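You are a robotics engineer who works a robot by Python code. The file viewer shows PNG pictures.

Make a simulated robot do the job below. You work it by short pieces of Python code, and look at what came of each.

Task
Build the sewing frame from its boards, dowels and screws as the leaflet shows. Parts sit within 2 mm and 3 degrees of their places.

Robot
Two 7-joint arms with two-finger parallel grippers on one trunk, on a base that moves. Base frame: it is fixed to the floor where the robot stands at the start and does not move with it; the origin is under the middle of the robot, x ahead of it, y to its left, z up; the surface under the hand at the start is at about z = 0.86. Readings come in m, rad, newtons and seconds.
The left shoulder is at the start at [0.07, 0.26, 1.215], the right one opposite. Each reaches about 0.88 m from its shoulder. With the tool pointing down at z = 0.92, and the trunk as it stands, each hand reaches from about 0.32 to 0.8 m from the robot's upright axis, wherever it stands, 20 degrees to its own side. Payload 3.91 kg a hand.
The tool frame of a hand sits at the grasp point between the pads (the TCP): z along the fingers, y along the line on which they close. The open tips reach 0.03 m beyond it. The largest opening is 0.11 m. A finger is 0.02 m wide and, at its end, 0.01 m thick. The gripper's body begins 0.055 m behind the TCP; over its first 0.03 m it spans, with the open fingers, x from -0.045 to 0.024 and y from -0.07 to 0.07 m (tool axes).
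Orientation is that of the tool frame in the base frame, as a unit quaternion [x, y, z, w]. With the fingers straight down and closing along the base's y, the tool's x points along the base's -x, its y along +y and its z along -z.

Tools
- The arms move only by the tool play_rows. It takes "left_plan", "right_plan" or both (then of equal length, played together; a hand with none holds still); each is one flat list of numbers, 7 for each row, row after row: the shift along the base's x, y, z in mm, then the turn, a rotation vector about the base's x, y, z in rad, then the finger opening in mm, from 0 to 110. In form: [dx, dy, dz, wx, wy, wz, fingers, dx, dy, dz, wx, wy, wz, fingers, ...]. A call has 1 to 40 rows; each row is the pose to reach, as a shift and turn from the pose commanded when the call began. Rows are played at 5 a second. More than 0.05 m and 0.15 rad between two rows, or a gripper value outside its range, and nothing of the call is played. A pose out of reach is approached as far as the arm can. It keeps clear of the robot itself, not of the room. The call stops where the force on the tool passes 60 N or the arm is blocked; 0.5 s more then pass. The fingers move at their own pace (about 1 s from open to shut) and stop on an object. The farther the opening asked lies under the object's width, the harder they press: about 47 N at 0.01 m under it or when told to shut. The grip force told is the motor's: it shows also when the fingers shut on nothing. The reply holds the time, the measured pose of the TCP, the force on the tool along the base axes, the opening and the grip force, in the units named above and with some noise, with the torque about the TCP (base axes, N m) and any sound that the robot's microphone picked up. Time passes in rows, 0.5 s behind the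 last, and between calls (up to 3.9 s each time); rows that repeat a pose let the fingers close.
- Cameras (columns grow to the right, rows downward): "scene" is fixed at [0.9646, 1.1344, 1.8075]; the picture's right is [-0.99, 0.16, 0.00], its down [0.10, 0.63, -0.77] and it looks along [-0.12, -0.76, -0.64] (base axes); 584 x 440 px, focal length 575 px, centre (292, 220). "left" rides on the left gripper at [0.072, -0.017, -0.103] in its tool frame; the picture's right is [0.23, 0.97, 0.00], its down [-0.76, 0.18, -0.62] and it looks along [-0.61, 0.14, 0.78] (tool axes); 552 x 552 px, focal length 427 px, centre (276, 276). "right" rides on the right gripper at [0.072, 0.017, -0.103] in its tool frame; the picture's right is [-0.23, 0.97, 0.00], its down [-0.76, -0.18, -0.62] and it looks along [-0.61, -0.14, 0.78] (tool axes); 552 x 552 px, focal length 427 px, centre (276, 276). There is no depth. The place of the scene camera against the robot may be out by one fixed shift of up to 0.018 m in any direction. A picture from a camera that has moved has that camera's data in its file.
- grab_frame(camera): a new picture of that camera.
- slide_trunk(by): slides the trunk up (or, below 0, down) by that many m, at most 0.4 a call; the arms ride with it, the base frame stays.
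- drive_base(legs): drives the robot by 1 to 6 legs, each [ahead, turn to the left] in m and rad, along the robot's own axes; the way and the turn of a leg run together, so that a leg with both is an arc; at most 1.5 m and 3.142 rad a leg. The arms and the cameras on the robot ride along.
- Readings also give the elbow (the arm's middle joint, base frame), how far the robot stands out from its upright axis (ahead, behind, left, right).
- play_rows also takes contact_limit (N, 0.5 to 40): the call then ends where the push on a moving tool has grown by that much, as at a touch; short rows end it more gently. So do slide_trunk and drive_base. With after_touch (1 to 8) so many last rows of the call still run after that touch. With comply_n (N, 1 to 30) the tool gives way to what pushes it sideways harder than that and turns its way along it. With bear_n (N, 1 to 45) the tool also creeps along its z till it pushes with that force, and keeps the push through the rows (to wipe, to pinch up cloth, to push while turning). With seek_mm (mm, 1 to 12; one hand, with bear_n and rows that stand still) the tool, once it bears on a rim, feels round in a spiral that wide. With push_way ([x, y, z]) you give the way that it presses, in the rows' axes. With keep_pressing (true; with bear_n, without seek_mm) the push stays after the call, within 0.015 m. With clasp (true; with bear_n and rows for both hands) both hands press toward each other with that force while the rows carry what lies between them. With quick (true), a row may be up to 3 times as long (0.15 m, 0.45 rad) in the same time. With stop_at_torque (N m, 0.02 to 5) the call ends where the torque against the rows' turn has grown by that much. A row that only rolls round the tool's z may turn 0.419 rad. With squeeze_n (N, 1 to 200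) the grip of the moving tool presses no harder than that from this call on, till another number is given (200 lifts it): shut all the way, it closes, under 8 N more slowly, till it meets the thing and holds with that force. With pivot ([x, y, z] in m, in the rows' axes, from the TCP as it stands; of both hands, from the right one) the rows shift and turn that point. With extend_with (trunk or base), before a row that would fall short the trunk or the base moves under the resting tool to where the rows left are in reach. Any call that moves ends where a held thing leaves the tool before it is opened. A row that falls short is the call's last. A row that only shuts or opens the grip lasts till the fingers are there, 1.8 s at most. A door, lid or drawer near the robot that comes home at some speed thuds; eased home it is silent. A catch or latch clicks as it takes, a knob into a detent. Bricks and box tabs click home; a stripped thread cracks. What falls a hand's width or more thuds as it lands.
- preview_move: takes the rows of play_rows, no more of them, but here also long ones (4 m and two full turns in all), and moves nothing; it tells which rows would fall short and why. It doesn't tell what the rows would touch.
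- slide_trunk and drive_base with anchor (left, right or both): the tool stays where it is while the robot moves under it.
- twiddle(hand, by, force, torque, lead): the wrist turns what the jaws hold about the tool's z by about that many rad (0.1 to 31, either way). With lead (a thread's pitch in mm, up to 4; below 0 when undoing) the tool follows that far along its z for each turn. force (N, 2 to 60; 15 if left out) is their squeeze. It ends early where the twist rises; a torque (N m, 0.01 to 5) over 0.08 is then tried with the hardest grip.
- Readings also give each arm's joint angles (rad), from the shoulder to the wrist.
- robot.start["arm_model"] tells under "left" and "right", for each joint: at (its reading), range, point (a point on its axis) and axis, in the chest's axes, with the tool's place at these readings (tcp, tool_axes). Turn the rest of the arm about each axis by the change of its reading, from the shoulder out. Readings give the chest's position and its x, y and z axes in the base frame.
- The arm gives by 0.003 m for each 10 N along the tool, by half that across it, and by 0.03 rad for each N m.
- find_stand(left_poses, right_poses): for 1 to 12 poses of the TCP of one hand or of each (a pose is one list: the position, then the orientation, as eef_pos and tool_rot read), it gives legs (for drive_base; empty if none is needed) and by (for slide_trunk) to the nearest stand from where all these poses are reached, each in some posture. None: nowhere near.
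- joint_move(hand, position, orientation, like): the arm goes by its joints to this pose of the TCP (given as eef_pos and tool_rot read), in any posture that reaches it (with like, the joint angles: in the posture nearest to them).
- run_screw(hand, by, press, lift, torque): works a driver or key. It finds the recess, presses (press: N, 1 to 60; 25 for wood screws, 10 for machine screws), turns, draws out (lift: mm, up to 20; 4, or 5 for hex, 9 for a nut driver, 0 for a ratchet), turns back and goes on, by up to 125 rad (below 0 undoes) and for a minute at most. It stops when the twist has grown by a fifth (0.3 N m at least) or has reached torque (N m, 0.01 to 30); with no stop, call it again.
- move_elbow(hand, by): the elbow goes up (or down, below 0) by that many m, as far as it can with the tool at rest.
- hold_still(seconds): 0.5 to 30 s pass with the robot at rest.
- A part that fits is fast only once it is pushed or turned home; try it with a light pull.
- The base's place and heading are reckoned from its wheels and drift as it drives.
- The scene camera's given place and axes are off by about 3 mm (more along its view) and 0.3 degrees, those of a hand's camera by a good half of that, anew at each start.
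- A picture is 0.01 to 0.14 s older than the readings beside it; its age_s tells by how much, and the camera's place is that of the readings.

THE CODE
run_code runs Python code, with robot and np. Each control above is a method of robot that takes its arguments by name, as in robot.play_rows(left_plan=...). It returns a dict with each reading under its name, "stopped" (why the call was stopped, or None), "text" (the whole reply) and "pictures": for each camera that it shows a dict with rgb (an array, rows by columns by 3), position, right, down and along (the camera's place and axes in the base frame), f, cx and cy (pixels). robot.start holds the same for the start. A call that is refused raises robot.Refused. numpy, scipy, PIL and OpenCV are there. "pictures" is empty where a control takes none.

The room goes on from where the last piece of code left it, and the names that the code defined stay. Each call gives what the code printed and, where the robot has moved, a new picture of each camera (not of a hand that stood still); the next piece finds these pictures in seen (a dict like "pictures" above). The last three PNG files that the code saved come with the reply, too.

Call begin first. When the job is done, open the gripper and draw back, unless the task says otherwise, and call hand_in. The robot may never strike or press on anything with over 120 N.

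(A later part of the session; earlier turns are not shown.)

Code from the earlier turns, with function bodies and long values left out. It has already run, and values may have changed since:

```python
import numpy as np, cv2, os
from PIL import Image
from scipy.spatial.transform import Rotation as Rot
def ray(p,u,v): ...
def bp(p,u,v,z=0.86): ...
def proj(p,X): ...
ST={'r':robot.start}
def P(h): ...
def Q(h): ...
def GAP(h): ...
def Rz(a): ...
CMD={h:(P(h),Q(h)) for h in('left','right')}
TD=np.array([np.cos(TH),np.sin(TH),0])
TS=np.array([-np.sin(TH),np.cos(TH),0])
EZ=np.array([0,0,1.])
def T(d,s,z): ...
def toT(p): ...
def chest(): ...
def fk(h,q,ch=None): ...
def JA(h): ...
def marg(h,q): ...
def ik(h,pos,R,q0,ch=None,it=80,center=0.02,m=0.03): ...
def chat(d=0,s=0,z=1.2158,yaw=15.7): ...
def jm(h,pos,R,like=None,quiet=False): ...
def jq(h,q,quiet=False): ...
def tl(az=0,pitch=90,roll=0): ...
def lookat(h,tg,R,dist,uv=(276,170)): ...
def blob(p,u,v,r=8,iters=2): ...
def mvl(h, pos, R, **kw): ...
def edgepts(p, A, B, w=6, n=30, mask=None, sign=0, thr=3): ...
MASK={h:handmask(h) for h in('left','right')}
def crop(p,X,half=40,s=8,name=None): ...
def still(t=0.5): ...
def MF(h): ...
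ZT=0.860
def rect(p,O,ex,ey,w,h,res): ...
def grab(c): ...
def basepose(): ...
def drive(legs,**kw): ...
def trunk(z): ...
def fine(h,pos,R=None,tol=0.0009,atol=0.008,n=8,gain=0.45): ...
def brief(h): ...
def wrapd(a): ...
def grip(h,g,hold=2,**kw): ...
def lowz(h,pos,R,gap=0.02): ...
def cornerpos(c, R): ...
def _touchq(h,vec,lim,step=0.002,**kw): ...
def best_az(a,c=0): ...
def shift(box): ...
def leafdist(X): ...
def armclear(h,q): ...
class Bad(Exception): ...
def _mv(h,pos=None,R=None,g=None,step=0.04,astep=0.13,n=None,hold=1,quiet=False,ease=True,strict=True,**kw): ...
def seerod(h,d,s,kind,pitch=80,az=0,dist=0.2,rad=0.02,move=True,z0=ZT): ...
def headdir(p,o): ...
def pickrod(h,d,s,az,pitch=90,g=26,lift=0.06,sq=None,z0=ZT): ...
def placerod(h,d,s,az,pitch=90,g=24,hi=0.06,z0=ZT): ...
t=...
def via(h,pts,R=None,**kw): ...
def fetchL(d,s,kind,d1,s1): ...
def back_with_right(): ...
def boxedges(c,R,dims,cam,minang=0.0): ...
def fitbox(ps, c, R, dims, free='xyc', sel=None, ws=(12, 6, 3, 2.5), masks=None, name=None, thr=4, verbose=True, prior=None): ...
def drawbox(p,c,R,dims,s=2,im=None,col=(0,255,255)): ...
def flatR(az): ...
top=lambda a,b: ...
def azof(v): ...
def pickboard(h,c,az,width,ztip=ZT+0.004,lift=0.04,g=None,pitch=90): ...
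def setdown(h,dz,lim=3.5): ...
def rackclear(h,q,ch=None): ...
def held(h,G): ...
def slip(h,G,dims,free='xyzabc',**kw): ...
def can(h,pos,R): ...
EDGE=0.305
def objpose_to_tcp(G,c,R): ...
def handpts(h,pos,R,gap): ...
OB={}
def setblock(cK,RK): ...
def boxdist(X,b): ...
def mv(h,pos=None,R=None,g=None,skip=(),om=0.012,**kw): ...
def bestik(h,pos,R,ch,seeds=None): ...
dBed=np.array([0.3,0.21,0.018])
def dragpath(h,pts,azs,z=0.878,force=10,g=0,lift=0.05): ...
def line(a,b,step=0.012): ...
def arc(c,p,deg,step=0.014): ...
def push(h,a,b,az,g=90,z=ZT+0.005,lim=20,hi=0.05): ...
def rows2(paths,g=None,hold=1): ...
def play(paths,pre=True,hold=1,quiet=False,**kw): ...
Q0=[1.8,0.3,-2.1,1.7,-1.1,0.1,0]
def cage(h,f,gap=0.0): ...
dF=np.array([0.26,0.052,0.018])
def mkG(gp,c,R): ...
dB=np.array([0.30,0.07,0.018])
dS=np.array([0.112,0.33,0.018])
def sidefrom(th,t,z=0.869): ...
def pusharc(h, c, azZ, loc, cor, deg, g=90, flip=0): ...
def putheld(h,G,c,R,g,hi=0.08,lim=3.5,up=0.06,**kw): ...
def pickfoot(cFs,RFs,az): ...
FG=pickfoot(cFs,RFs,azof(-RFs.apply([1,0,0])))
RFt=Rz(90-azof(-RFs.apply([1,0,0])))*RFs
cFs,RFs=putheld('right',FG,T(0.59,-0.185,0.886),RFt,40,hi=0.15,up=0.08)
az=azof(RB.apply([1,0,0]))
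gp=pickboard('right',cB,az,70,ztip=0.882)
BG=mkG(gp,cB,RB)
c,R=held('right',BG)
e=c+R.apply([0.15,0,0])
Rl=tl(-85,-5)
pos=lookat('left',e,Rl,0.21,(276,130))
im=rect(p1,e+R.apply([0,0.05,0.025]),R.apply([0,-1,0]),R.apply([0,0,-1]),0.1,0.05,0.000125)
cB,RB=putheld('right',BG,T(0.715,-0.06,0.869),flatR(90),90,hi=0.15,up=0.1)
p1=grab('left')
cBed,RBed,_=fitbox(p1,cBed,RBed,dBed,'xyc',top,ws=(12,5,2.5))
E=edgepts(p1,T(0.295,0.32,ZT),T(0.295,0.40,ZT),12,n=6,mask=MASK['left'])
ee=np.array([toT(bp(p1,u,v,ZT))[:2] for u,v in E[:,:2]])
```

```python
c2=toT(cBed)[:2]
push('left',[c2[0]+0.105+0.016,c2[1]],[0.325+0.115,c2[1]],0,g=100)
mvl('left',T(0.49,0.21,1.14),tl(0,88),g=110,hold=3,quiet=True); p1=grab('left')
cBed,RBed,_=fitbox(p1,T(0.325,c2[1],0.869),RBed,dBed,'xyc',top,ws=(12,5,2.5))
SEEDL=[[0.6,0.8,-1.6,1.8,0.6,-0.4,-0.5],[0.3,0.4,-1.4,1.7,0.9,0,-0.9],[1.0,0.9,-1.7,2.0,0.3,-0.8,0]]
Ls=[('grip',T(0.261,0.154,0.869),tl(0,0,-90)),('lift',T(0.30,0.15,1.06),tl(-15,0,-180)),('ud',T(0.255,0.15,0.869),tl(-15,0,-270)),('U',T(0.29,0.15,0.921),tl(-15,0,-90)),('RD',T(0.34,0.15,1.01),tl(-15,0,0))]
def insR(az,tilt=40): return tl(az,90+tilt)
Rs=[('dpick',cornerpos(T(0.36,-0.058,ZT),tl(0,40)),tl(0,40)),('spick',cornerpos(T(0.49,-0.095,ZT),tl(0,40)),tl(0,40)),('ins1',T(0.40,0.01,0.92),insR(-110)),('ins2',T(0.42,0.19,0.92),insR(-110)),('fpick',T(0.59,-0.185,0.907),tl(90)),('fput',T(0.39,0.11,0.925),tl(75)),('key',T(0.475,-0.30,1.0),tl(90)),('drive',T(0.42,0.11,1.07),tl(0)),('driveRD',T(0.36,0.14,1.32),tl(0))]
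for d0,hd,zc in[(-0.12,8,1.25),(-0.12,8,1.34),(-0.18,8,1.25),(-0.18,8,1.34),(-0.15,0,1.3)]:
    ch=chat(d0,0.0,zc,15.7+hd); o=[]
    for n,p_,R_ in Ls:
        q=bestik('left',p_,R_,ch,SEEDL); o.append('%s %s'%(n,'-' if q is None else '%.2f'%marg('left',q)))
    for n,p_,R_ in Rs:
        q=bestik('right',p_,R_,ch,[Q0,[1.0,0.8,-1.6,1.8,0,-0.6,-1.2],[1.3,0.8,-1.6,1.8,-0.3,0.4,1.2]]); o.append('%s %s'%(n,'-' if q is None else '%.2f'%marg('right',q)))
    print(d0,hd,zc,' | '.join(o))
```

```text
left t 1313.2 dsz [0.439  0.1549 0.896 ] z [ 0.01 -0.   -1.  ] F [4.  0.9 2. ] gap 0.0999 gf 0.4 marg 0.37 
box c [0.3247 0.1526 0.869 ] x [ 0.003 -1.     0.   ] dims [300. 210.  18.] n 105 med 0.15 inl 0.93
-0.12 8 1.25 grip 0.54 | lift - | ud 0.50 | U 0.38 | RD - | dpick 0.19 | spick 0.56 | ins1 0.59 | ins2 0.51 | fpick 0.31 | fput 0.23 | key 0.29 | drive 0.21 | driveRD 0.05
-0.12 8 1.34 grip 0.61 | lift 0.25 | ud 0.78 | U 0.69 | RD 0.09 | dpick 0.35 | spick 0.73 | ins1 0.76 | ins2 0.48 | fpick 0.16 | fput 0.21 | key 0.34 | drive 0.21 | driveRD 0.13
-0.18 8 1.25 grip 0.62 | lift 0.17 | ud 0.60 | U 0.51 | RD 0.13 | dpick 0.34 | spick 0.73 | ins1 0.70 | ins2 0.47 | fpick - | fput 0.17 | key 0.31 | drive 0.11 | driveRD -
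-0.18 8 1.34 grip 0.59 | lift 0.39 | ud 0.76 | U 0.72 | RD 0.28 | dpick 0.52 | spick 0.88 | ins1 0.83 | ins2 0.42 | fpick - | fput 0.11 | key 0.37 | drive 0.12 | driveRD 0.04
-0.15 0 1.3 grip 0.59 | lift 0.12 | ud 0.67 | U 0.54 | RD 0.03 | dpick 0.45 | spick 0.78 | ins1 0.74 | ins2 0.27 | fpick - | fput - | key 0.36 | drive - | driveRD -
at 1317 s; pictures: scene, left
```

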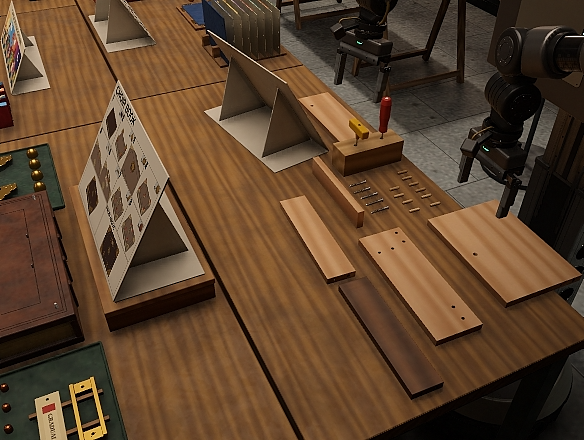

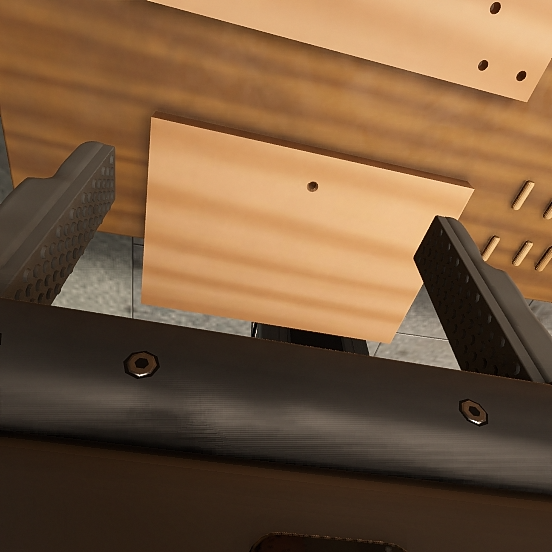

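```python
trunk(1.34)
drive([[-0.2-basepose()[0],0]]); drive([[0,np.radians(8)-basepose()[2]]]); print(basepose())
RG=tl(0,0,-90); pre=T(0.17,0.153,1.0)
q=bestik('left',pre,RG,chest(),SEEDL); print(q,toT(fk('left',q)[2]))
jm('left',pre,RG,q)
mv('left',T(0.165,0.153,0.869),floor=0.8,g=50,hold=2); print(JA('left'),toT(ST['r']['left_elbow']))
```

```text
(np.float64(-0.19383895719823468), np.float64(0.02103779152622596), np.float64(0.14598330743689025))
[-0.251   0.1991 -1.0175  2.1106  0.877  -0.0685 -1.8277] [[-0.1532  0.2211  1.3383]
 [-0.1636  0.2927  1.3382]
 [-0.1942  0.3108  1.2304]
 [-0.2475  0.3294  0.9697]
 [-0.0973  0.1516  0.9949]
 [-0.02    0.153   1.    ]
 [ 0.035   0.153   1.    ]]
left t 1327.7 dsz [0.1701 0.1538 1.0001] z [ 1. -0. -0.] F [ 0.9  0.7 -0.6] gap 0.1099 gf 0.1 marg 0.40 
[-0.264  0.197 -1.     2.11   0.857 -0.063 -1.822] 
left t 1329.4 dsz [0.1662 0.1534 0.8676] z [1. 0. 0.] F [ 0.1 -0.   0.4] gap 0.0504 gf 0.1 marg 0.56 
[-0.257  0.157 -0.937  1.613  0.824  0.248 -1.477] [-0.2486  0.3133  0.9713]
at 1329 s; pictures: scene, right, left
```

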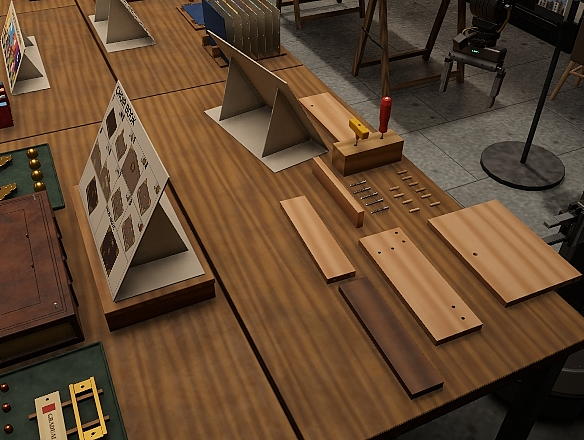

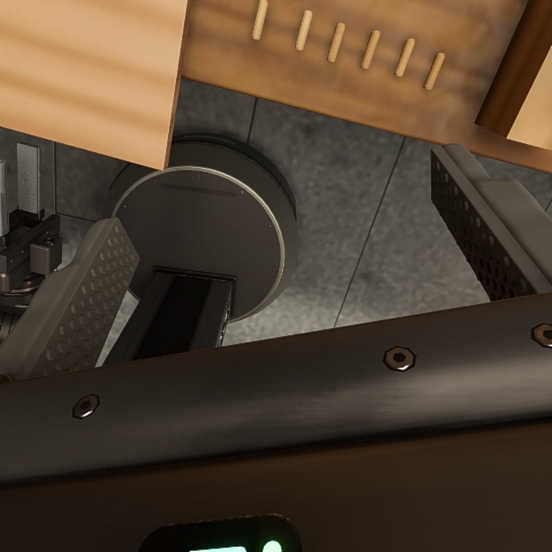

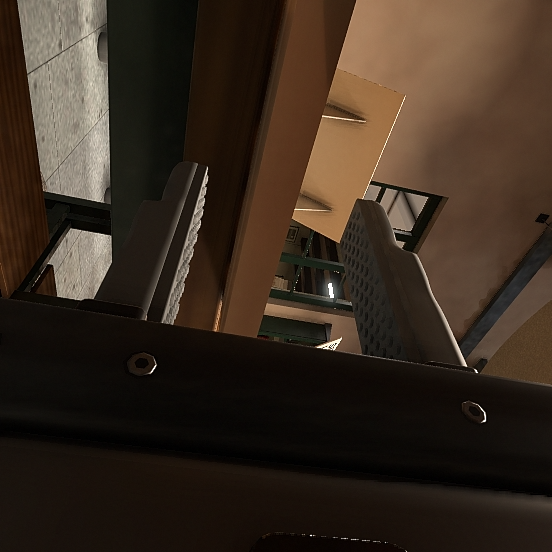

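```python
mvl('right',T(0.34,0.04,1.2),tl(45,68),hold=3,quiet=True); p1=grab('right')
cBed,RBed,_=fitbox(p1,cBed,RBed,dBed,'xyc',top,ws=(12,5,2.5),name='a.png')
def tableedge(p,segs):
    out=[]
    for a,b in segs:
        E=edgepts(p,T(EDGE-0.033*a,a,ZT),T(EDGE-0.033*b,b,ZT),10,n=6,mask=MASK[p['cam']],thr=8); out+=[toT(bp(p,u,v,ZT))[:2] for u,v in E[:,:2]]
    out=np.array(out); e=out[:,0]+0.033*out[:,1]; print('edge at s=0',np.median(e).round(4),e.round(3)); return float(np.median(e))
tableedge(p1,[(-0.09,-0.01),(0.32,0.42)])
```

```text
box c [0.3242 0.1549 0.869 ] x [ 0.0024 -1.      0.    ] dims [300. 210.  18.] n 104 med 0.22 inl 1.00
edge at s=0 0.3046 [0.304 0.304 0.304 0.304 0.305 0.305 0.305 0.305 0.305]
at 1331 s; pictures: scene, right, a.png
```

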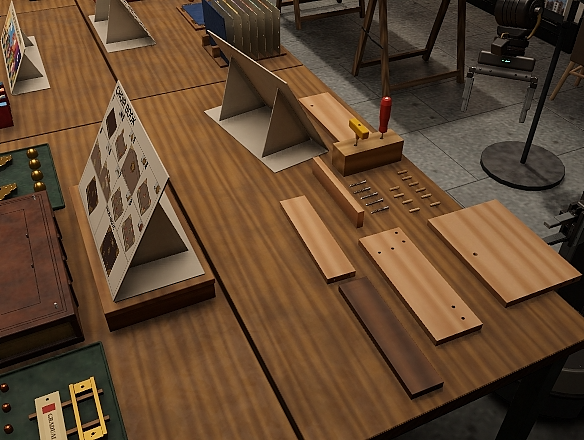

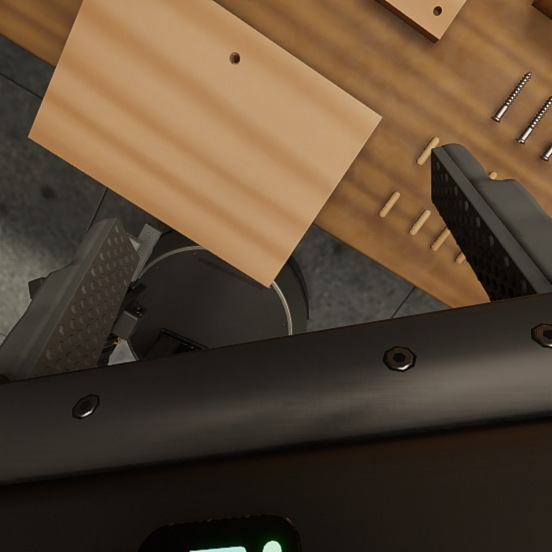

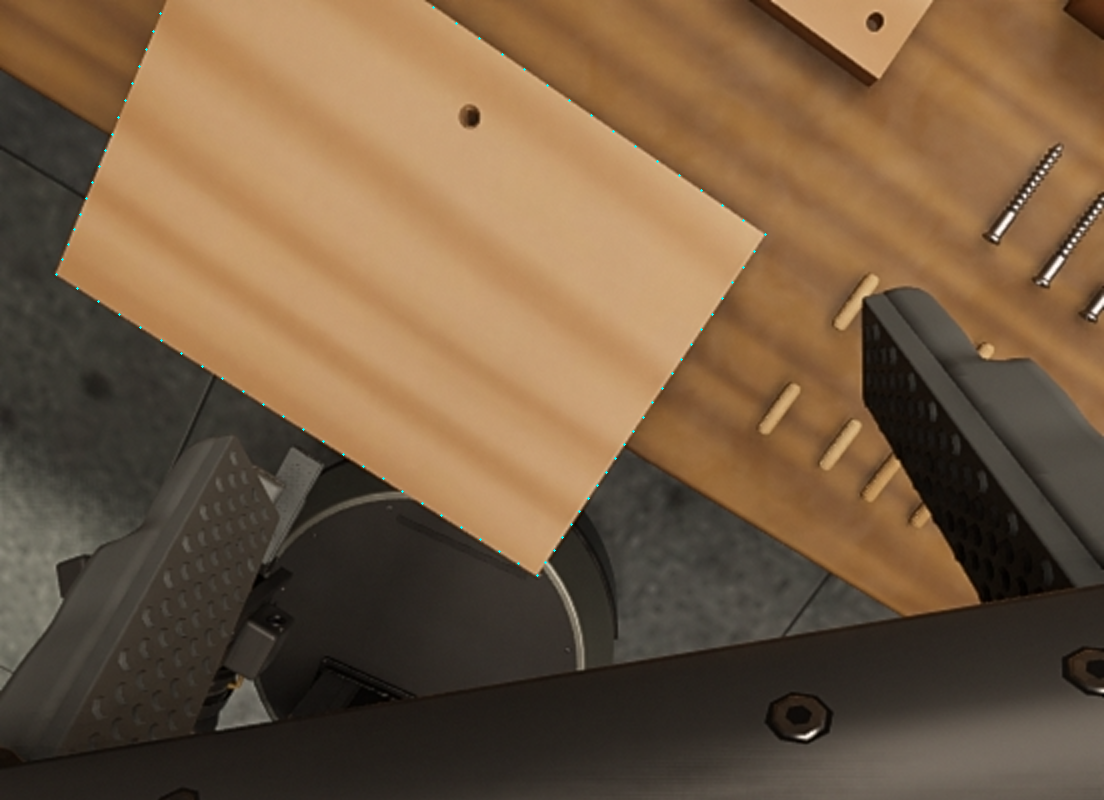

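```python
RG=tl(azof(RBed.apply([0,1,0])),0,-90); pG=cBed+RBed.apply([0,-0.105+0.073-0.03,0.0008])
mv('left',pG-TD*0.09,RG,floor=0.8,quiet=True); print(fine('left',pG-TD*0.09,RG))
r=_touchq('left',TD*0.09,4,step=0.005); assert not r['stopped']
print(fine('left',pG,RG,tol=0.0012)); grip('left',26,hold=1); grip('left',0,hold=4); brief('left')
BedG=mkG((P('left'),Q('left')),cBed,RBed); BedG[0][1]=0; print(BedG[0],BedG[1].as_matrix().round(3))
_mv('left',CMD['left'][0]+EZ*0.03,step=0.01,hold=4); print(MF('left'),toT(ST['r']['left_wrist_torque']))
p1=grab('right'); c,R=held('left',BedG); c1,R1,_=fitbox(p1,c,R,dBed,'xyzabc',None,ws=(8,4,2.5)); print((toT(c1-c)*1000).round(1),np.degrees(toT((R1*R.inv()).as_rotvec())).round(2))
```

```text
[-0.   0.9 -0.4]
[-0.3 -0.4  1.1]
left t 1344.3 dsz [0.2609 0.1545 0.8695] z [1. 0. 0.] F [-1.6 -0.5 -0.7] gap 0.0177 gf 46.7 marg 0.49 
[0.0004 0.     0.0633] [[-1.     0.002  0.   ]
 [ 0.     0.     1.   ]
 [ 0.002  1.     0.   ]]
left t 1346.9 dsz [0.2621 0.1557 0.9   ] z [ 1.    0.   -0.01] F [-0.   0.6 -7.1] gap 0.0177 gf 47.2 marg 0.51 
[-0.04  0.29 -7.54] [-0.0022  0.5096 -0.03  ]
box c [0.3247 0.1529 0.9011] x [ 0.0029 -0.9999  0.0099] dims [300. 210.  18.] n 104 med 0.05 inl 1.00
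[-0.7 -3.3  1.4] [-0.61  0.48  0.01]
at 1347 s; pictures: scene, left
```

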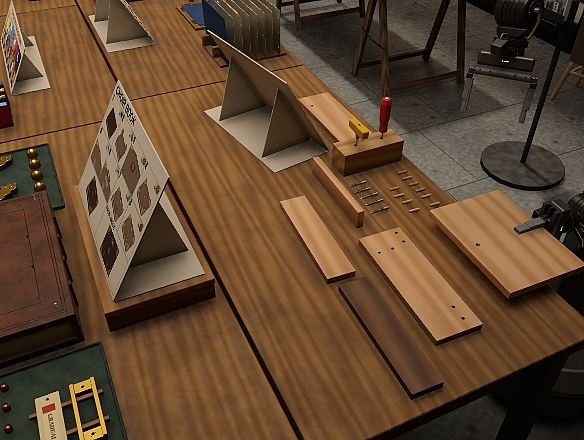

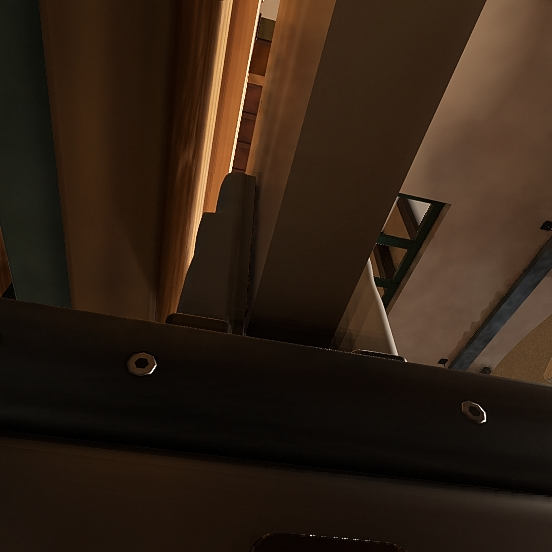

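```python
mvl('right',T(0.38,-0.22,1.2),tl(20,75),quiet=True)
mv('left',T(0.30,0.165,1.06),tl(-5,0,-90),step=0.025,quiet=True,skip='all')
for ro in(-180,-270): mv('left',None,tl(-5,0,ro),astep=0.08,skip='all',hold=2); print(JA('left'),toT(ST['r']['left_wrist_torque']))
mv('left',T(0.28,0.165,0.93),step=0.025,quiet=True,skip='all',floor=0.86)
```

```text
left t 1356.3 dsz [0.2999 0.1635 1.0607] z [ 1.   -0.09 -0.  ] F [-0.8  0.2 -7.8] gap 0.0177 gf 47.2 marg 0.44 
[-0.01   0.091 -0.719  2.073  0.541 -0.41  -0.168] [ 0.039   0.5084 -0.01  ]
left t 1361.2 dsz [0.3009 0.1651 1.06  ] z [ 1.   -0.09  0.  ] F [ 0.4  0.8 -7.4] gap 0.0177 gf 46.8 marg 0.40 
[-0.082 -0.003 -0.576  2.079  0.372 -0.394  1.368] [0.0321 0.5207 0.    ]
at 1363 s; pictures: scene, right, left
```

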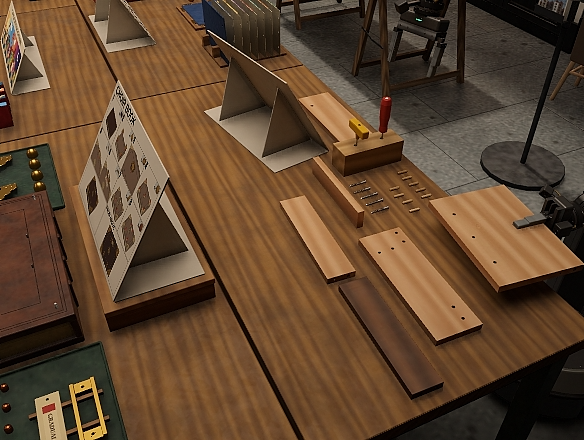

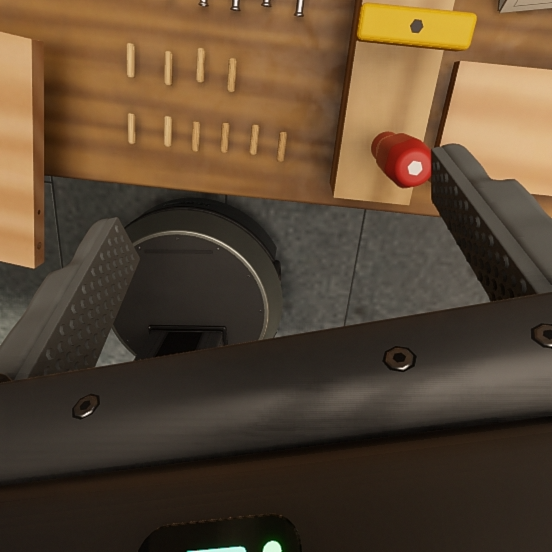

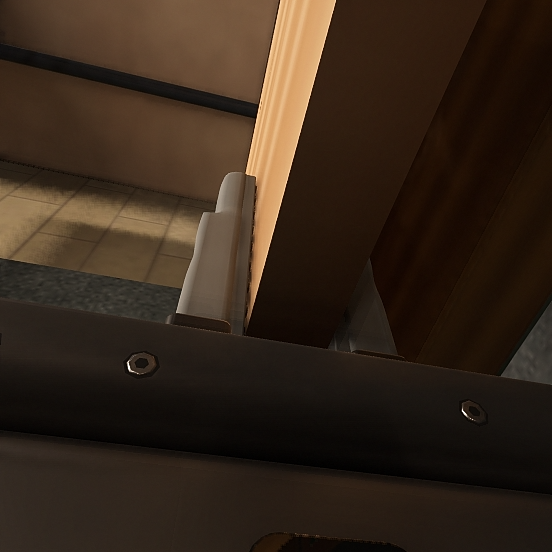

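```python
drive([[0.07,np.radians(2.5)]],anchor='left'); print(basepose()); brief('left')
RU=tl(-5,0,-270); pU=T(0.259,0.165,0.869)
mv('left',pU+EZ*0.012,RU,step=0.02,skip='all',floor=0.8,hold=2,quiet=True); print(fine('left',pU+EZ*0.012,RU))
r=_touchq('left',[0,0,-0.018],7,step=0.0015); brief('left'); still(); print(MF('left'),toT(ST['r']['left_wrist_torque']))
mvl('right',T(0.42,0.10,1.13),tl(30,72),hold=3,quiet=True); p1=grab('right')
c,R=held('left',BedG); c1,R1,_=fitbox(p1,c,R,dBed,'xyzabc',None,ws=(8,4,2.5)); print((toT(c1-c)*1000).round(1),np.degrees(toT((R1*R.inv()).as_rotvec())).round(2),toT(R1.apply([0,0,1])))
```

```text
(np.float64(-0.12504842407591735), np.float64(0.04034329728876329), np.float64(0.1879833074368903))
left t 1365.6 dsz [0.2804 0.165  0.9285] z [ 1.   -0.09  0.  ] F [-0.1 -0.9 -8.3] gap 0.0177 gf 46.9 marg 0.47 
[-0.4 -0.  -0.4]
left t 1370.8 dsz [0.2585 0.1655 0.8695] z [ 1.   -0.09  0.02] F [-0.6  0.4 -1.3] gap 0.0177 gf 46.9 marg 0.46 STOP
[ 0.89  0.02 -2.3 ] [-0.0232  0.287   0.01  ]
box c [0.3212 0.1607 0.8718] x [ 0.0925  0.9957 -0.0091] dims [300. 210.  18.] n 106 med 0.06 inl 0.86
[0.  1.  1.6] [-0.42  0.83 -0.18] [-0.0085 -0.0084 -0.9999]
at 1374 s; pictures: scene, right, left
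```

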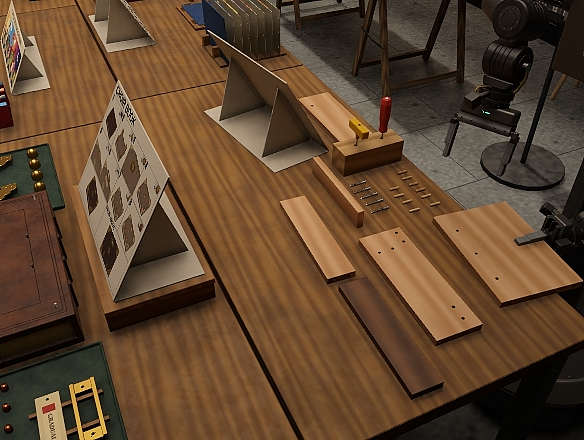

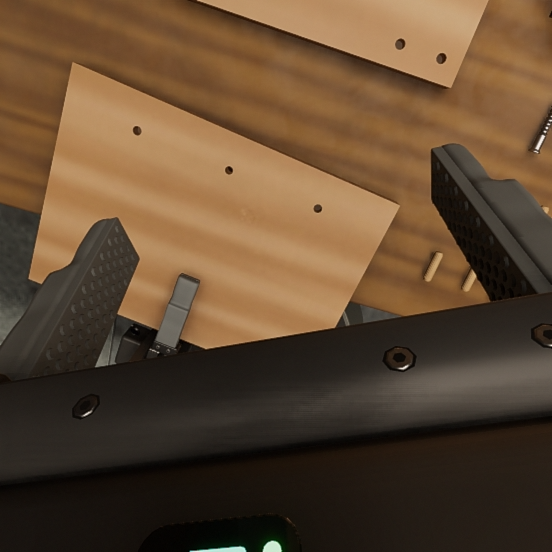

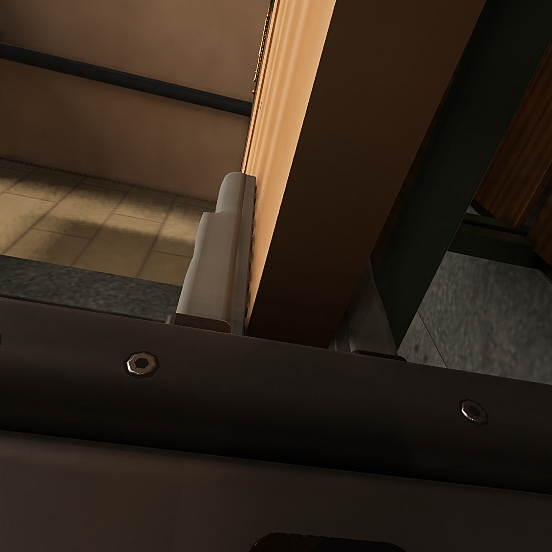

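```python
def TQ(h,n=3):
    t=[];f=[]
    for i in range(n): still(); t.append(ST['r'][h+'_wrist_torque']); f.append(MF(h))
    return toT(np.mean(f,0)).round(1),toT(np.mean(t,0)).round(2)
for i in range(2):
    _mv('left',CMD['left'][0],Rot.from_rotvec(TS*0.012)*CMD['left'][1],n=1,hold=2,quiet=True); print(TQ('left'),toT(P('left')),toT(Q('left').apply([0,0,1])))
def hole(p,X,n=EZ,rad=0.004,tol=14):
    u,v=proj(p,X); dist=(X-p['position'])@p['along']; bl=blob(p,u,v,int(rad*427/dist*1.5+6),3)
    if bl is None or np.hypot(bl[0]-u,bl[1]-v)>tol: return None
    o,d=ray(p,bl[0],bl[1]); return o+d*((X-o)@n)/(d@n)
p1=grab('right'); HB=[hole(p1,bp(p1,*u,0.878)) for u in[(137,131),(229,170),(318,208)]]; print(toT(np.array(HB)),np.linalg.norm(HB[0]-HB[1]),np.linalg.norm(HB[2]-HB[1]))
```

```text
(array([-0.3,  0.1, -2.9]), array([-0.01,  0.22, -0.01])) [0.2572 0.1664 0.8693] [ 0.9958 -0.0917  0.002 ]
(array([-0.3,  1.1, -3.6]), array([-0.09, -0.18,  0.07])) [0.2576 0.1648 0.8696] [ 0.9963 -0.0857 -0.0058]
[[0.402  0.2387 0.878 ]
 [0.394  0.1537 0.878 ]
 [0.3862 0.0685 0.878 ]] 0.08540264785029131 0.08553555079300221
at 1378 s; pictures: scene
```

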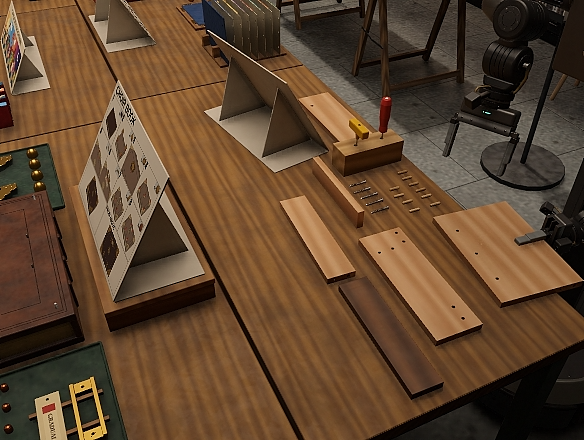

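```python
def armob(h,q,ch=None,skip=()):
    p,R_,pts,_=fk(h,q,ch); out=[(9,'')]
    for A,B,r in[(pts[2],pts[3],0.065),(pts[3],pts[4],0.06),(pts[4],pts[5],0.05)]:
        X=A+np.linspace(0,1,14)[:,None]*(B-A)
        for k,b in OB.items():
            if k not in skip: out.append((round(float(boxdist(X,b).min()-r),3),k))
        Y=toT(X); out.append((round(float(np.hypot(np.maximum(0,EDGE-Y[:,0]),np.maximum(0,Y[:,2]-ZT)).min()-r),3),'table'))
    return min(out)
_mv_ob=mv
def mv(h,pos=None,R=None,g=None,am=0.01,**kw):
    p0,R0=CMD[h]; p1=p0 if pos is None else np.array(pos,float); R1=R0 if R is None else R; w=(R1*R0.inv()).as_rotvec()
    sk=kw.get('skip',()); sk=() if sk=='all' else sk
    q=JA(h); a0=armob(h,q,skip=sk)[0]
    for f in(0.25,0.5,0.75,1):
        q,e=ik(h,p0+(p1-p0)*f,Rot.from_rotvec(w*f)*R0,q,center=0.0,it=25,m=0); ac=armob(h,q,skip=sk)
        if e<0.01 and ac[0]<min(am,a0-0.003): raise Bad('arm near %s %.3f'%(ac[1],ac[0]))
    return _mv_ob(h,pos,R,g,**kw)
OB['foot']=(cFs,RFs,dF)
def picktilt(h,o,kind,pitch=40,back=None):
    # grips near the rear end; returns tip and axis in the tool frame
    L=0.030 if kind=='dowel' else 0.050; back=(0.0045 if kind=='dowel' else 0.012) if back is None else back
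    az=o['a'] if kind=='screw' else best_az(o['a']); u=Rz(az).apply(TD); c=T(o['d'],o['s'],ZT+(0.004 if kind=='dowel' else 0.0038))
    k=toT(c-u*(L/2-back)); R=tl(az,pitch); pos=cornerpos(T(k[0],k[1],ZT),R)
    mvl(h,pos+EZ*0.05,R,g=24,quiet=True,om=0.004)
    mv(h,pos+EZ*0.008,hold=2,quiet=True,floor=0.864,om=0.003); fine(h,pos+EZ*0.008,R,tol=0.001,n=6)
    _touchq(h,[0,0,-0.014],2.5,step=0.0015); zc=lowz(h,P(h),Q(h))
    if zc>ZT+0.003: _mv(h,P(h)+EZ*0.03); raise Bad('touched high %.4f'%zc)
    grip(h,0,hold=3); gp=(P(h),Q(h)); zc2=lowz(h,P(h),Q(h))
    tip=gp[1].inv().apply(c+u*L/2-gp[0]); ax=gp[1].inv().apply(u); print('lateral %.1f'%(tip[1]*1000),end=' '); tip[1]=0; ax[1]=0; ax/=np.linalg.norm(ax)
    _mv(h,CMD[h][0]+EZ*0.06,step=0.02,quiet=True); print('tip z %.4f %.4f'%(zc,zc2),'gap',GAP(h),'tip',(tip*1000).round(1),ax.round(3))
    if GAP(h)<0.003: raise Bad('empty')
    return tip,ax
def drawrod(p,h,G,L=0.03,r=0.004,extra_pts=(),half=60,s=5,name=None):
    tip=P(h)+Q(h).apply(G[0]); ax=Q(h).apply(G[1]); im=crop(p,tip,half,s).copy(); u0=proj(p,tip)-half
    f=lambda X:tuple(np.round((proj(p,X)-u0)*s-0.5).astype(int))
    e1=Q(h).apply([0,1,0]); e2=np.cross(ax,e1)
    for t in(0.001,0.01):
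        for a in np.arange(0,6.28,0.3): cv2.circle(im,f(tip-ax*t+r*(e1*np.cos(a)+e2*np.sin(a))),1,(0,255,255),-1)
    cv2.circle(im,f(tip),2,(255,0,0),-1)
    for X in extra_pts: cv2.circle(im,f(X),2,(0,255,0),-1)
    if name: Image.fromarray(im).save(name)
    return im
mvl('right',T(0.40,-0.04,1.06),tl(0,70),quiet=True)
o=seerod('right',0.365,-0.058,'dowel',pitch=70,dist=0.22,rad=0.012)
RG_=picktilt('right',o,'dowel'); p1=grab('right'); _=drawrod(p1,'right',RG_,name='a.png')
```

```text
{'d': 0.3674, 's': -0.054, 'a': 0.0, 'score': 56.8, 'z': 0.86}
Traceback (most recent call last):
  File "code20", line 8, in mvl
    for i in range(1,k+1): r=mv(h,p0+(np.array(pos)-p0)*i/k,Rot.from_rotvec(w*i/k)*R0,**kw)
                             ~~^^^^^^^^^^^^^^^^^^^^^^^^^^^^^^^^^^^^^^^^^^^^^^^^^^^^^^^^^^^^
  File "code99", line 18, in mv
    return _mv_ob(h,pos,R,g,**kw)
  File "code69", line 35, in mv
    return _mv_pre(h,pos,R,g,**kw)
  File "code65", line 8, in mv
    if not ok: raise Bad('preview: '+t)
               ^^^^^^^^^^^^^^^^^^^^^^^^
Bad: preview: right hand would fall short: row 4, 5 (row 4: joint 3, 5 at its end (1 is at the shoulder); short by 0.003 m and 0.07 rad; another posture of the arm reaches the last pose; with extend_with the robot looks for a place from which the rows are in reach)
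at 1382 s; pictures: scene, right
```

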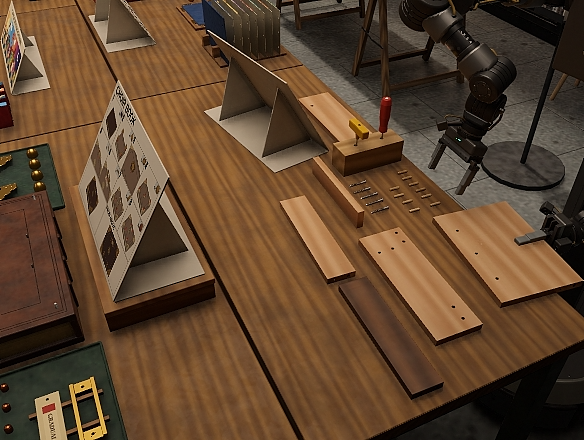

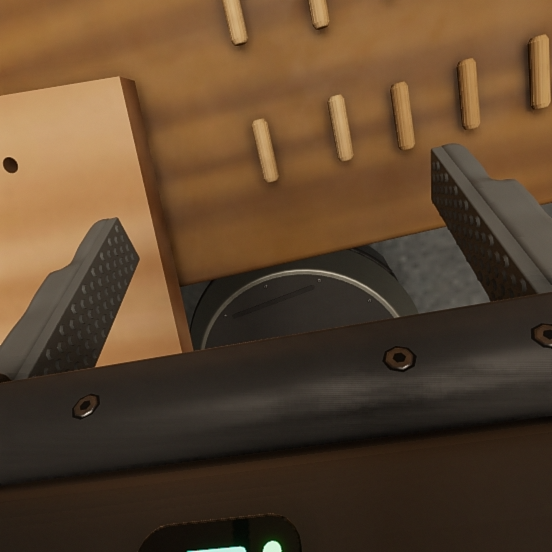

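```python
def jpath_check(h,qa,qb,floor=0.90,skip=()):
    o='left' if h=='right' else 'right'; Y=handpts(o,P(o),Q(o),GAP(o)); worst={'floor':9,'leaf':9,'ob':9,'hand':9,'arm':9}
    for f in np.linspace(0,1,15):
        q=qa+(qb-qa)*f; p,R_,_,_=fk(h,q); X=handpts(h,p,Rot.from_matrix(R_),GAP(h)); on=toT(X)[:,0]>EDGE-0.02
        if on.any(): worst['floor']=min(worst['floor'],X[on,2].min()-floor)
        worst['leaf']=min(worst['leaf'],leafdist(X).min()-0.02,armclear(h,q)-0.02); worst['arm']=min(worst['arm'],armob(h,q,skip=skip)[0]-0.015)
        worst['ob']=min([worst['ob']]+[boxdist(X,b).min()-0.02 for k,b in OB.items() if k not in skip]); worst['hand']=min(worst['hand'],np.linalg.norm(X[:,None]-Y[None],axis=2).min()-0.04)
    return {k:round(float(v),3) for k,v in worst.items()}
def jgo(h,pos,R,aim=None,q=None,floor=0.90,skip=(),quiet=True):
    # joint move to pos,R in the posture that also suits the pose aim
    if q is None:
        q=JA(h)
        if aim is not None: q,e=ik(h,aim[0],aim[1],q,it=150); assert e<0.002,('aim not reachable',e)
        q,e=ik(h,np.array(pos),R,q,center=0.0 if aim is not None else 0.02,it=150); assert e<0.002,('not reachable',e)
    w=jpath_check(h,JA(h),q,floor,skip)
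    if min(w.values())<0: raise Bad('joint path %s'%w)
    jm(h,pos,R,q,quiet=True)
    if not quiet or np.abs(JA(h)-q).max()>0.15: print('jgo',JA(h).round(2),q.round(2),toT(ST['r'][h+'_elbow']).round(2))
print(JA('right'),toT(ST['r']['right_elbow']))
R=tl(0,40); pos=cornerpos(T(0.357,-0.054,ZT),R)
mv('right',CMD['right'][0]+EZ*0.04,g=24,quiet=True)
jgo('right',pos+EZ*0.10,R,aim=(pos,R),quiet=False)
RG_=picktilt('right',o,'dowel'); print(JA('right')); p1=grab('right'); _=drawrod(p1,'right',RG_,name='a.png')
```

```text
[ 1.604  0.291 -2.187  2.161 -1.192 -0.614  0.468] [ 0.373 -0.221  1.334]
Traceback (most recent call last):
  File "code100", line 23, in <module>
    jgo('right',pos+EZ*0.10,R,aim=(pos,R),quiet=False)
    ~~~^^^^^^^^^^^^^^^^^^^^^^^^^^^^^^^^^^^^^^^^^^^^^^^
  File "code100", line 14, in jgo
    if aim is not None: q,e=ik(h,aim[0],aim[1],q,it=150); assert e<0.002,('aim not reachable',e)
                                                                 ^^^^^^^
AssertionError: ('aim not reachable', np.float64(0.04560532838424264))
at 1383 s; pictures: scene, right
```

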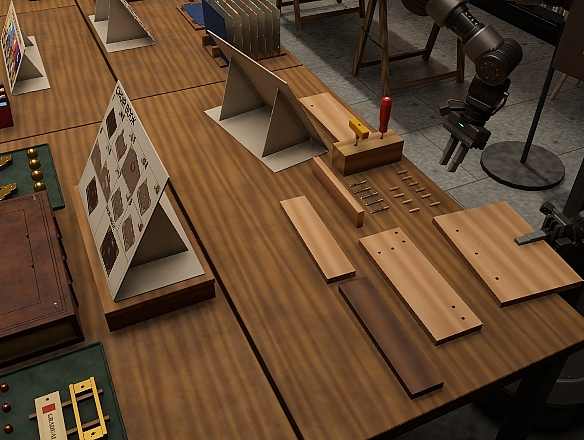

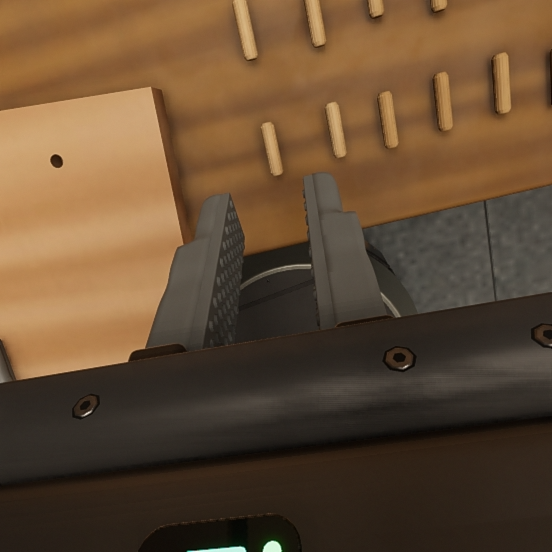

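```python
def postures(h,pos,R,ch=None,n=30,center=0.02):
    rg=np.random.default_rng(1); out=[]; lo=np.array([-0.6,-0.3,-2.4,0.6,-1.3,-1.3,-2.8]); hi=np.array([2.5,1.3,-0.3,2.3,1.2,1.3,2.8])
    for i in range(n):
        q,e=ik(h,np.array(pos),R,JA(h) if i==0 else rg.uniform(lo,hi),ch,center=center)
        if e<0.002 and q[1]<1.5 and q[2]<0 and all(np.abs(q-o).max()>0.25 for o in out): out.append(q)
    return sorted(out,key=lambda q:-marg(h,q))
def show(h,pos,R,ch=None,k=6):
    for q in postures(h,pos,R,ch)[:k]: print('  ',q.round(2),round(marg(h,q),2),toT(fk(h,q,ch)[2][3]).round(2),armob(h,q,ch))
show('right',pos,R); print(); show('right',cornerpos(T(0.357,-0.054,ZT),tl(0,48)),tl(0,48)); print()
for az in(-110,-140,-170):
    print(az); show('right',T(0.386,0.05,0.92),insR(az),k=3); show('right',T(0.40,0.22,0.92),insR(az),k=3)
```

```text
[ 1.03  0.5  -2.06  2.03 -0.23 -1.65 -0.8 ] 0.36 [ 0.3  -0.31  1.15] (0.033, 'red')
   [ 0.85  0.52 -1.71  2.02 -0.77 -1.67 -0.55] 0.34 [ 0.27 -0.32  1.11] (0.033, 'red')
   [-0.18 -0.08 -0.52  2.    0.98 -0.79  2.69] 0.32 [-0.06 -0.17  0.97] (0.135, 'table')

   [ 0.78  0.61 -1.68  2.05 -0.03 -1.56 -1.31] 0.45 [ 0.25 -0.35  1.1 ] (0.055, 'red')
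   [ 0.88  0.59 -1.91  2.05  0.38 -1.56 -1.52] 0.44 [ 0.27 -0.34  1.12] (0.042, 'red')
   [ 0.61  0.58 -1.32  2.04 -0.67 -1.57 -0.97] 0.43 [ 0.22 -0.35  1.07] (0.07, 'red')
   [-0.11 -0.17 -0.45  2.01  1.16 -0.95  2.42] 0.23 [-0.04 -0.13  0.97] (0.142, 'table')
   [ 1.4  -0.07 -2.54  1.99 -1.44 -1.04  1.06] 0.03 [ 0.34 -0.1   1.25] (0.141, 'table')

-110
   [ 0.98  0.61 -1.5   1.82 -0.61 -0.46  1.29] 0.7 [ 0.3  -0.35  1.16] (0.025, 'red')
   [ 0.73  0.56 -1.08  1.79 -0.87 -0.54  1.14] 0.6 [ 0.25 -0.34  1.1 ] (0.016, 'red')
   [ 0.28 -0.37 -0.04  1.73  1.36 -1.79 -2.27] 0.03 [ 0.09 -0.05  1.01] (0.152, 'table')
   [ 1.03  0.17 -1.48  1.41 -0.67 -0.49  1.32] 0.57 [ 0.32 -0.18  1.15] (0.071, 'red')
   [ 0.83  0.13 -1.13  1.39 -0.82 -0.63  1.07] 0.53 [ 0.28 -0.17  1.09] (0.072, 'red')
   [ 0.57 -0.03 -0.62  1.36 -0.95 -0.9   0.66] 0.37 [ 0.21 -0.14  1.04] (0.133, 'table')
-140
   [ 0.48  0.41 -0.84  1.9  -0.81 -1.09  1.32] 0.61 [ 0.19 -0.3   1.03] (0.074, 'red')
   [ 0.67  0.5  -1.12  1.91 -0.74 -1.03  1.52] 0.61 [ 0.24 -0.32  1.08] (0.042, 'red')
   [ 0.29  0.25 -0.52  1.9  -0.86 -1.17  1.01] 0.6 [ 0.13 -0.26  0.99] (0.112, 'red')
   [ 0.92  0.09 -1.39  1.47 -0.66 -1.    1.66] 0.49 [ 0.29 -0.15  1.11] (0.088, 'red')
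   [ 0.69  0.06 -1.1   1.48 -0.52 -1.12  1.22] 0.46 [ 0.24 -0.15  1.06] (0.111, 'red')
   [ 0.54 -0.   -0.93  1.5  -0.31 -1.18  0.82] 0.4 [ 0.19 -0.14  1.03] (0.131, 'table')
-170
   [ 0.56  0.36 -1.16  1.89 -0.17 -1.51  1.37] 0.49 [ 0.21 -0.28  1.04] (0.084, 'red')
   [ 0.58  0.37 -1.28  1.89  0.25 -1.51  1.06] 0.49 [ 0.21 -0.28  1.04] (0.081, 'red')
   [ 0.61  0.35 -1.39  1.88  0.64 -1.52  0.78] 0.49 [ 0.22 -0.27  1.04] (0.077, 'red')
   [ 0.71 -0.06 -1.3   1.39  0.07 -1.46  1.24] 0.34 [ 0.23 -0.11  1.06] (0.139, 'table')
   [ 0.8  -0.07 -1.26  1.35 -0.56 -1.44  1.83] 0.33 [ 0.25 -0.1   1.08] (0.147, 'red')
   [ 0.68 -0.08 -1.32  1.38  0.37 -1.45  0.97] 0.32 [ 0.22 -0.1   1.05] (0.132, 'table')
at 1383 s; pictures: none, as the robot has not moved
```

```python
for az in(25,45,65):
    print(az); R=tl(az,40); show('right',cornerpos(T(0.38,-0.06,ZT),R),R,k=2)
```

```text
25
   [ 0.59  0.77 -1.62  2.02  0.58 -0.99 -2.25] 0.49 [ 0.19 -0.41  1.1 ] (0.1, 'red')
   [ 0.29  0.72 -1.18  2.03  0.41 -0.96 -2.42] 0.48 [ 0.13 -0.41  1.05] (0.112, 'block')
45
   [ 0.29  0.83 -0.99  1.98 -0.17 -0.63 -2.24] 0.53 [ 0.13 -0.45  1.08] (0.06, 'red')
   [ 0.72  0.9  -1.63  1.98  0.14 -0.63 -2.08] 0.53 [ 0.21 -0.45  1.14] (0.054, 'red')
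65
   [ 0.46  0.89 -1.05  1.86 -0.42 -0.27 -2.28] 0.65 [ 0.17 -0.46  1.11] (0.002, 'red')
   [ 0.69  0.94 -1.41  1.87 -0.22 -0.25 -2.19] 0.64 [ 0.2  -0.46  1.15] (0.001, 'red')
at 1383 s; pictures: none, as the robot has not moved
```

```python
QV=np.array([1.7,0.25,-2.1,1.8,-1.1,-0.1,0.2]); QT=np.array([0.6,0.78,-1.6,2.0,0.45,-0.95,-2.2]); QI=np.array([0.95,0.5,-1.5,1.7,-0.62,-0.5,1.3])
def jto(h,pos,R,seed,aim=None,**kw):
    q=np.array(seed,float)
    if aim is not None: q,e=ik(h,np.array(aim[0]),aim[1],q,it=100,center=0.005); assert e<0.002,('aim',e)
    q,e=ik(h,np.array(pos),R,q,it=100,center=0.0 if aim is not None else 0.005); assert e<0.002,('pos',e)
    jgo(h,np.array(pos),R,q=q,**kw)
def stage(o,kind,spot,az=28):
    a=o['a'] if kind=='screw' else best_az(o['a'])
    pickrod('right',o['d'],o['s'],a,g=22); placerod('right',spot[0],spot[1],az,g=20)
    return seerod('right',spot[0],spot[1],kind,pitch=78,az=10,dist=0.22,rad=0.008)
def tiltpick(o,kind,**kw):
    R=tl(o['a'] if kind=='screw' else best_az(o['a']),40); pos=cornerpos(T(o['d'],o['s'],ZT),R)
    mv('right',CMD['right'][0]+EZ*0.04,g=24,quiet=True)
    jto('right',pos+EZ*0.12,R,QT,aim=(pos,R))
    return picktilt('right',o,kind,**kw)
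o=stage(o,'dowel',(0.37,-0.054))
RG_=tiltpick(o,'dowel'); print(JA('right')); p1=grab('right'); _=drawrod(p1,'right',RG_,name='a.png')
```

```text
pick: err [-0.6 -1.  -0.1] tip z 0.8599 gap 0.0062 0.0062
place: gap 0.0062 tip z 0.8598
{'d': 0.3692, 's': -0.0544, 'a': 27.0, 'score': 50.7, 'z': 0.86}
lateral 0.7 tip z 0.8604 0.8600 gap 0.0061 tip [ 9.2  0.  46.7] [0.641 0.    0.767]
[ 0.607  0.819 -1.602  2.25   0.668 -1.129 -2.409]
at 1413 s; pictures: scene, right, a.png
```

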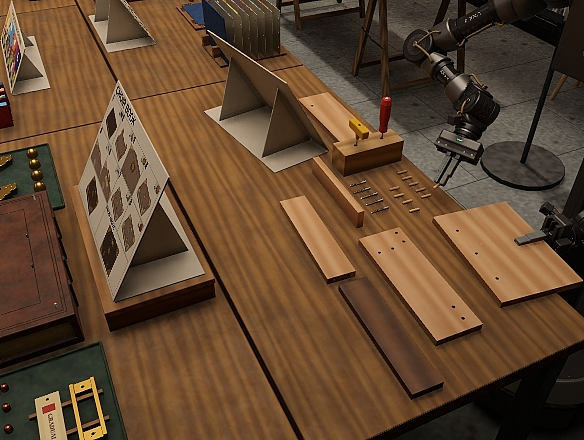

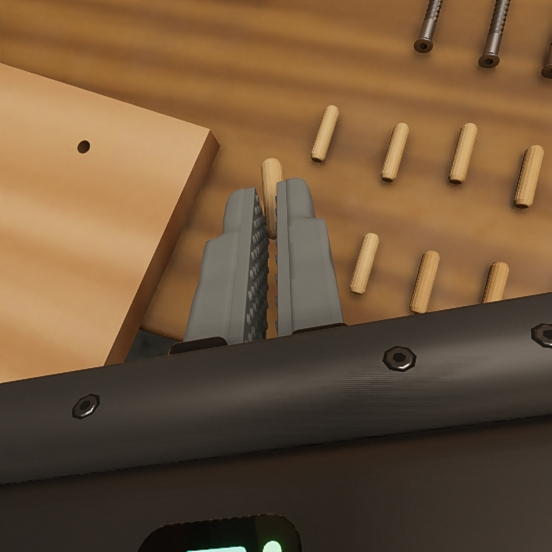

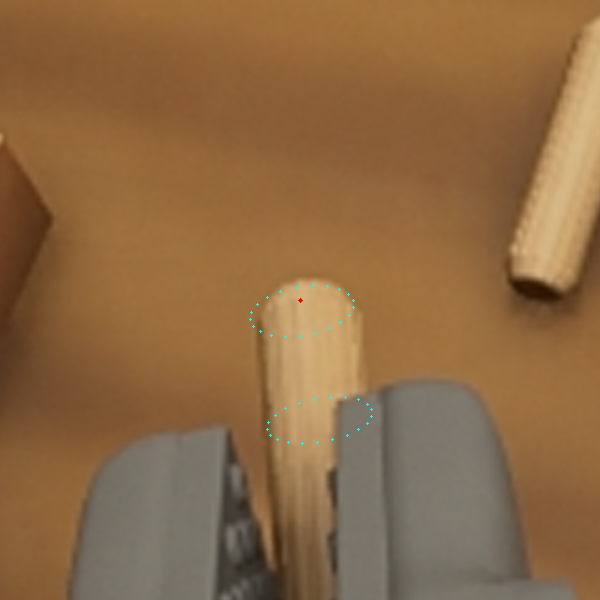

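```python
def rodpose(G,tipw,az,axis=-EZ):
    R0=tl(az,90+np.degrees(np.arctan2(G[1][0],G[1][2]))); a=R0.apply(G[1]); v=np.cross(a,axis); R=Rot.from_rotvec(v/max(1e-9,np.linalg.norm(v))*np.arcsin(min(1,np.linalg.norm(v))))*R0
    return np.array(tipw)-R.apply(G[0]),R
def tipw(h,G): return P(h)+Q(h).apply(G[0])
Hx=HB[2]; pI,RI=rodpose(RG_,Hx,-120)
mv('right',CMD['right'][0]+T(0.02,0,0.05),quiet=True)
jto('right',pI+EZ*0.11,RI,QI,aim=(pI,RI),quiet=False)
mv('right',pI+EZ*0.008,step=0.025,floor=0.88,hold=2); print(fine('right',pI+EZ*0.008,RI))
p1=grab('right'); t=tipw('right',RG_); _=drawrod(p1,'right',RG_,extra_pts=[Hx,np.r_[t[:2],0.878]],name='a.png'); print(toT(t-Hx)*1000)
```

```text
Traceback (most recent call last):
  File "code104", line 8, in <module>
    jto('right',pI+EZ*0.11,RI,QI,aim=(pI,RI),quiet=False)
    ~~~^^^^^^^^^^^^^^^^^^^^^^^^^^^^^^^^^^^^^^^^^^^^^^^^^^
  File "code103", line 7, in jto
    jgo(h,np.array(pos),R,q=q,**kw)
    ~~~^^^^^^^^^^^^^^^^^^^^^^^^^^^^
  File "code100", line 18, in jgo
    jm(h,pos,R,q,quiet=True)
    ~~^^^^^^^^^^^^^^^^^^^^^^
  File "code14", line 8, in jm
    r=upd(robot.joint_move(hand=h,position=[float(x) for x in pos],orientation=[float(x) for x in R.as_quat()],**kw))
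          ~~~~~~~~~~~~~~~~^^^^^^^^^^^^^^^^^^^^^^^^^^^^^^^^^^^^^^^^^^^^^^^^^^^^^^^^^^^^^^^^^^^^^^^^^^^^^^^^^^^^^^^^^^
Refused: it found no way there; nothing moved
at 1414 s; pictures: scene, right
```

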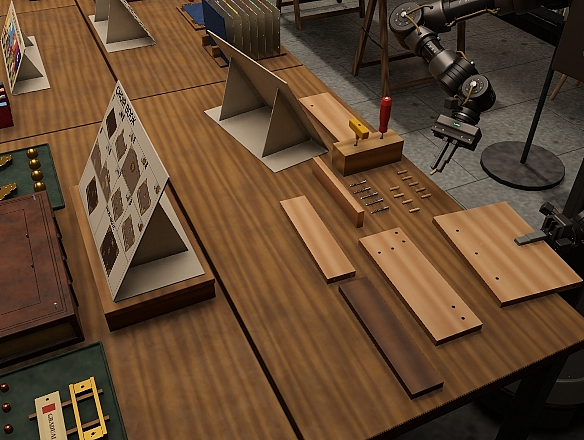

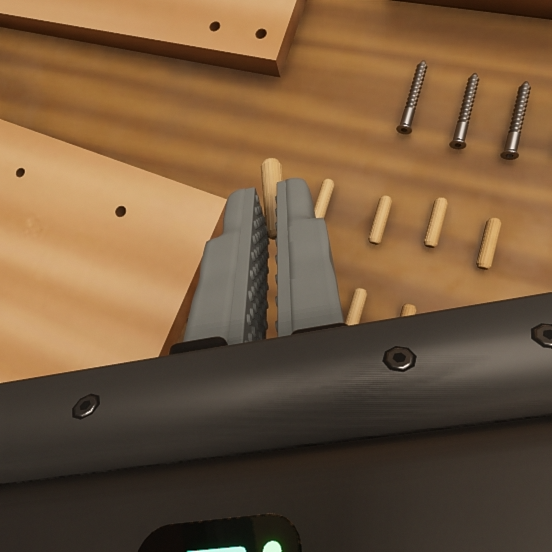

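```python
def jgo(h,pos,R,aim=None,q=None,floor=0.90,skip=(),quiet=True):
    qa=JA(h); w=jpath_check(h,qa,q,floor,skip)
    if min(w.values())<0: raise Bad('joint path %s'%w)
    n=int(np.ceil(np.abs(q-qa).max()/1.3))
    for i in range(1,n): jq(h,qa+(q-qa)*i/n,quiet=True)
    jm(h,pos,R,q,quiet=True)
    if not quiet or np.abs(JA(h)-q).max()>0.25: print('jgo',JA(h).round(2),q.round(2),toT(ST['r'][h+'_elbow']).round(2))
jto('right',pI+EZ*0.11,RI,QI,aim=(pI,RI),quiet=False)
mv('right',pI+EZ*0.008,step=0.025,floor=0.88,hold=2); print(fine('right',pI+EZ*0.008,RI))
p1=grab('right'); t=tipw('right',RG_); _=drawrod(p1,'right',RG_,extra_pts=[Hx,np.r_[t[:2],0.878]],name='a.png'); print(toT(t-Hx)*1000)
```

```text
Traceback (most recent call last):
  File "code103", line 7, in jto
    jgo(h,np.array(pos),R,q=q,**kw)
    ~~~^^^^^^^^^^^^^^^^^^^^^^^^^^^^
  File "code105", line 6, in jgo
    for i in range(1,n): jq(h,qa+(q-qa)*i/n,quiet=True)
                         ~~^^^^^^^^^^^^^^^^^^^^^^^^^^^^
  File "code16", line 8, in jq
    p,R_,_,_=fk(h,q); return jm(h,p,Rot.from_matrix(R_),q,quiet)
                             ~~^^^^^^^^^^^^^^^^^^^^^^^^^^^^^^^^^
  File "code14", line 8, in jm
    r=upd(robot.joint_move(hand=h,position=[float(x) for x in pos],orientation=[float(x) for x in R.as_quat()],**kw))
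          ~~~~~~~~~~~~~~~~^^^^^^^^^^^^^^^^^^^^^^^^^^^^^^^^^^^^^^^^^^^^^^^^^^^^^^^^^^^^^^^^^^^^^^^^^^^^^^^^^^^^^^^^^^
Refused: it found no way there; nothing moved
at 1414 s; pictures: scene
```

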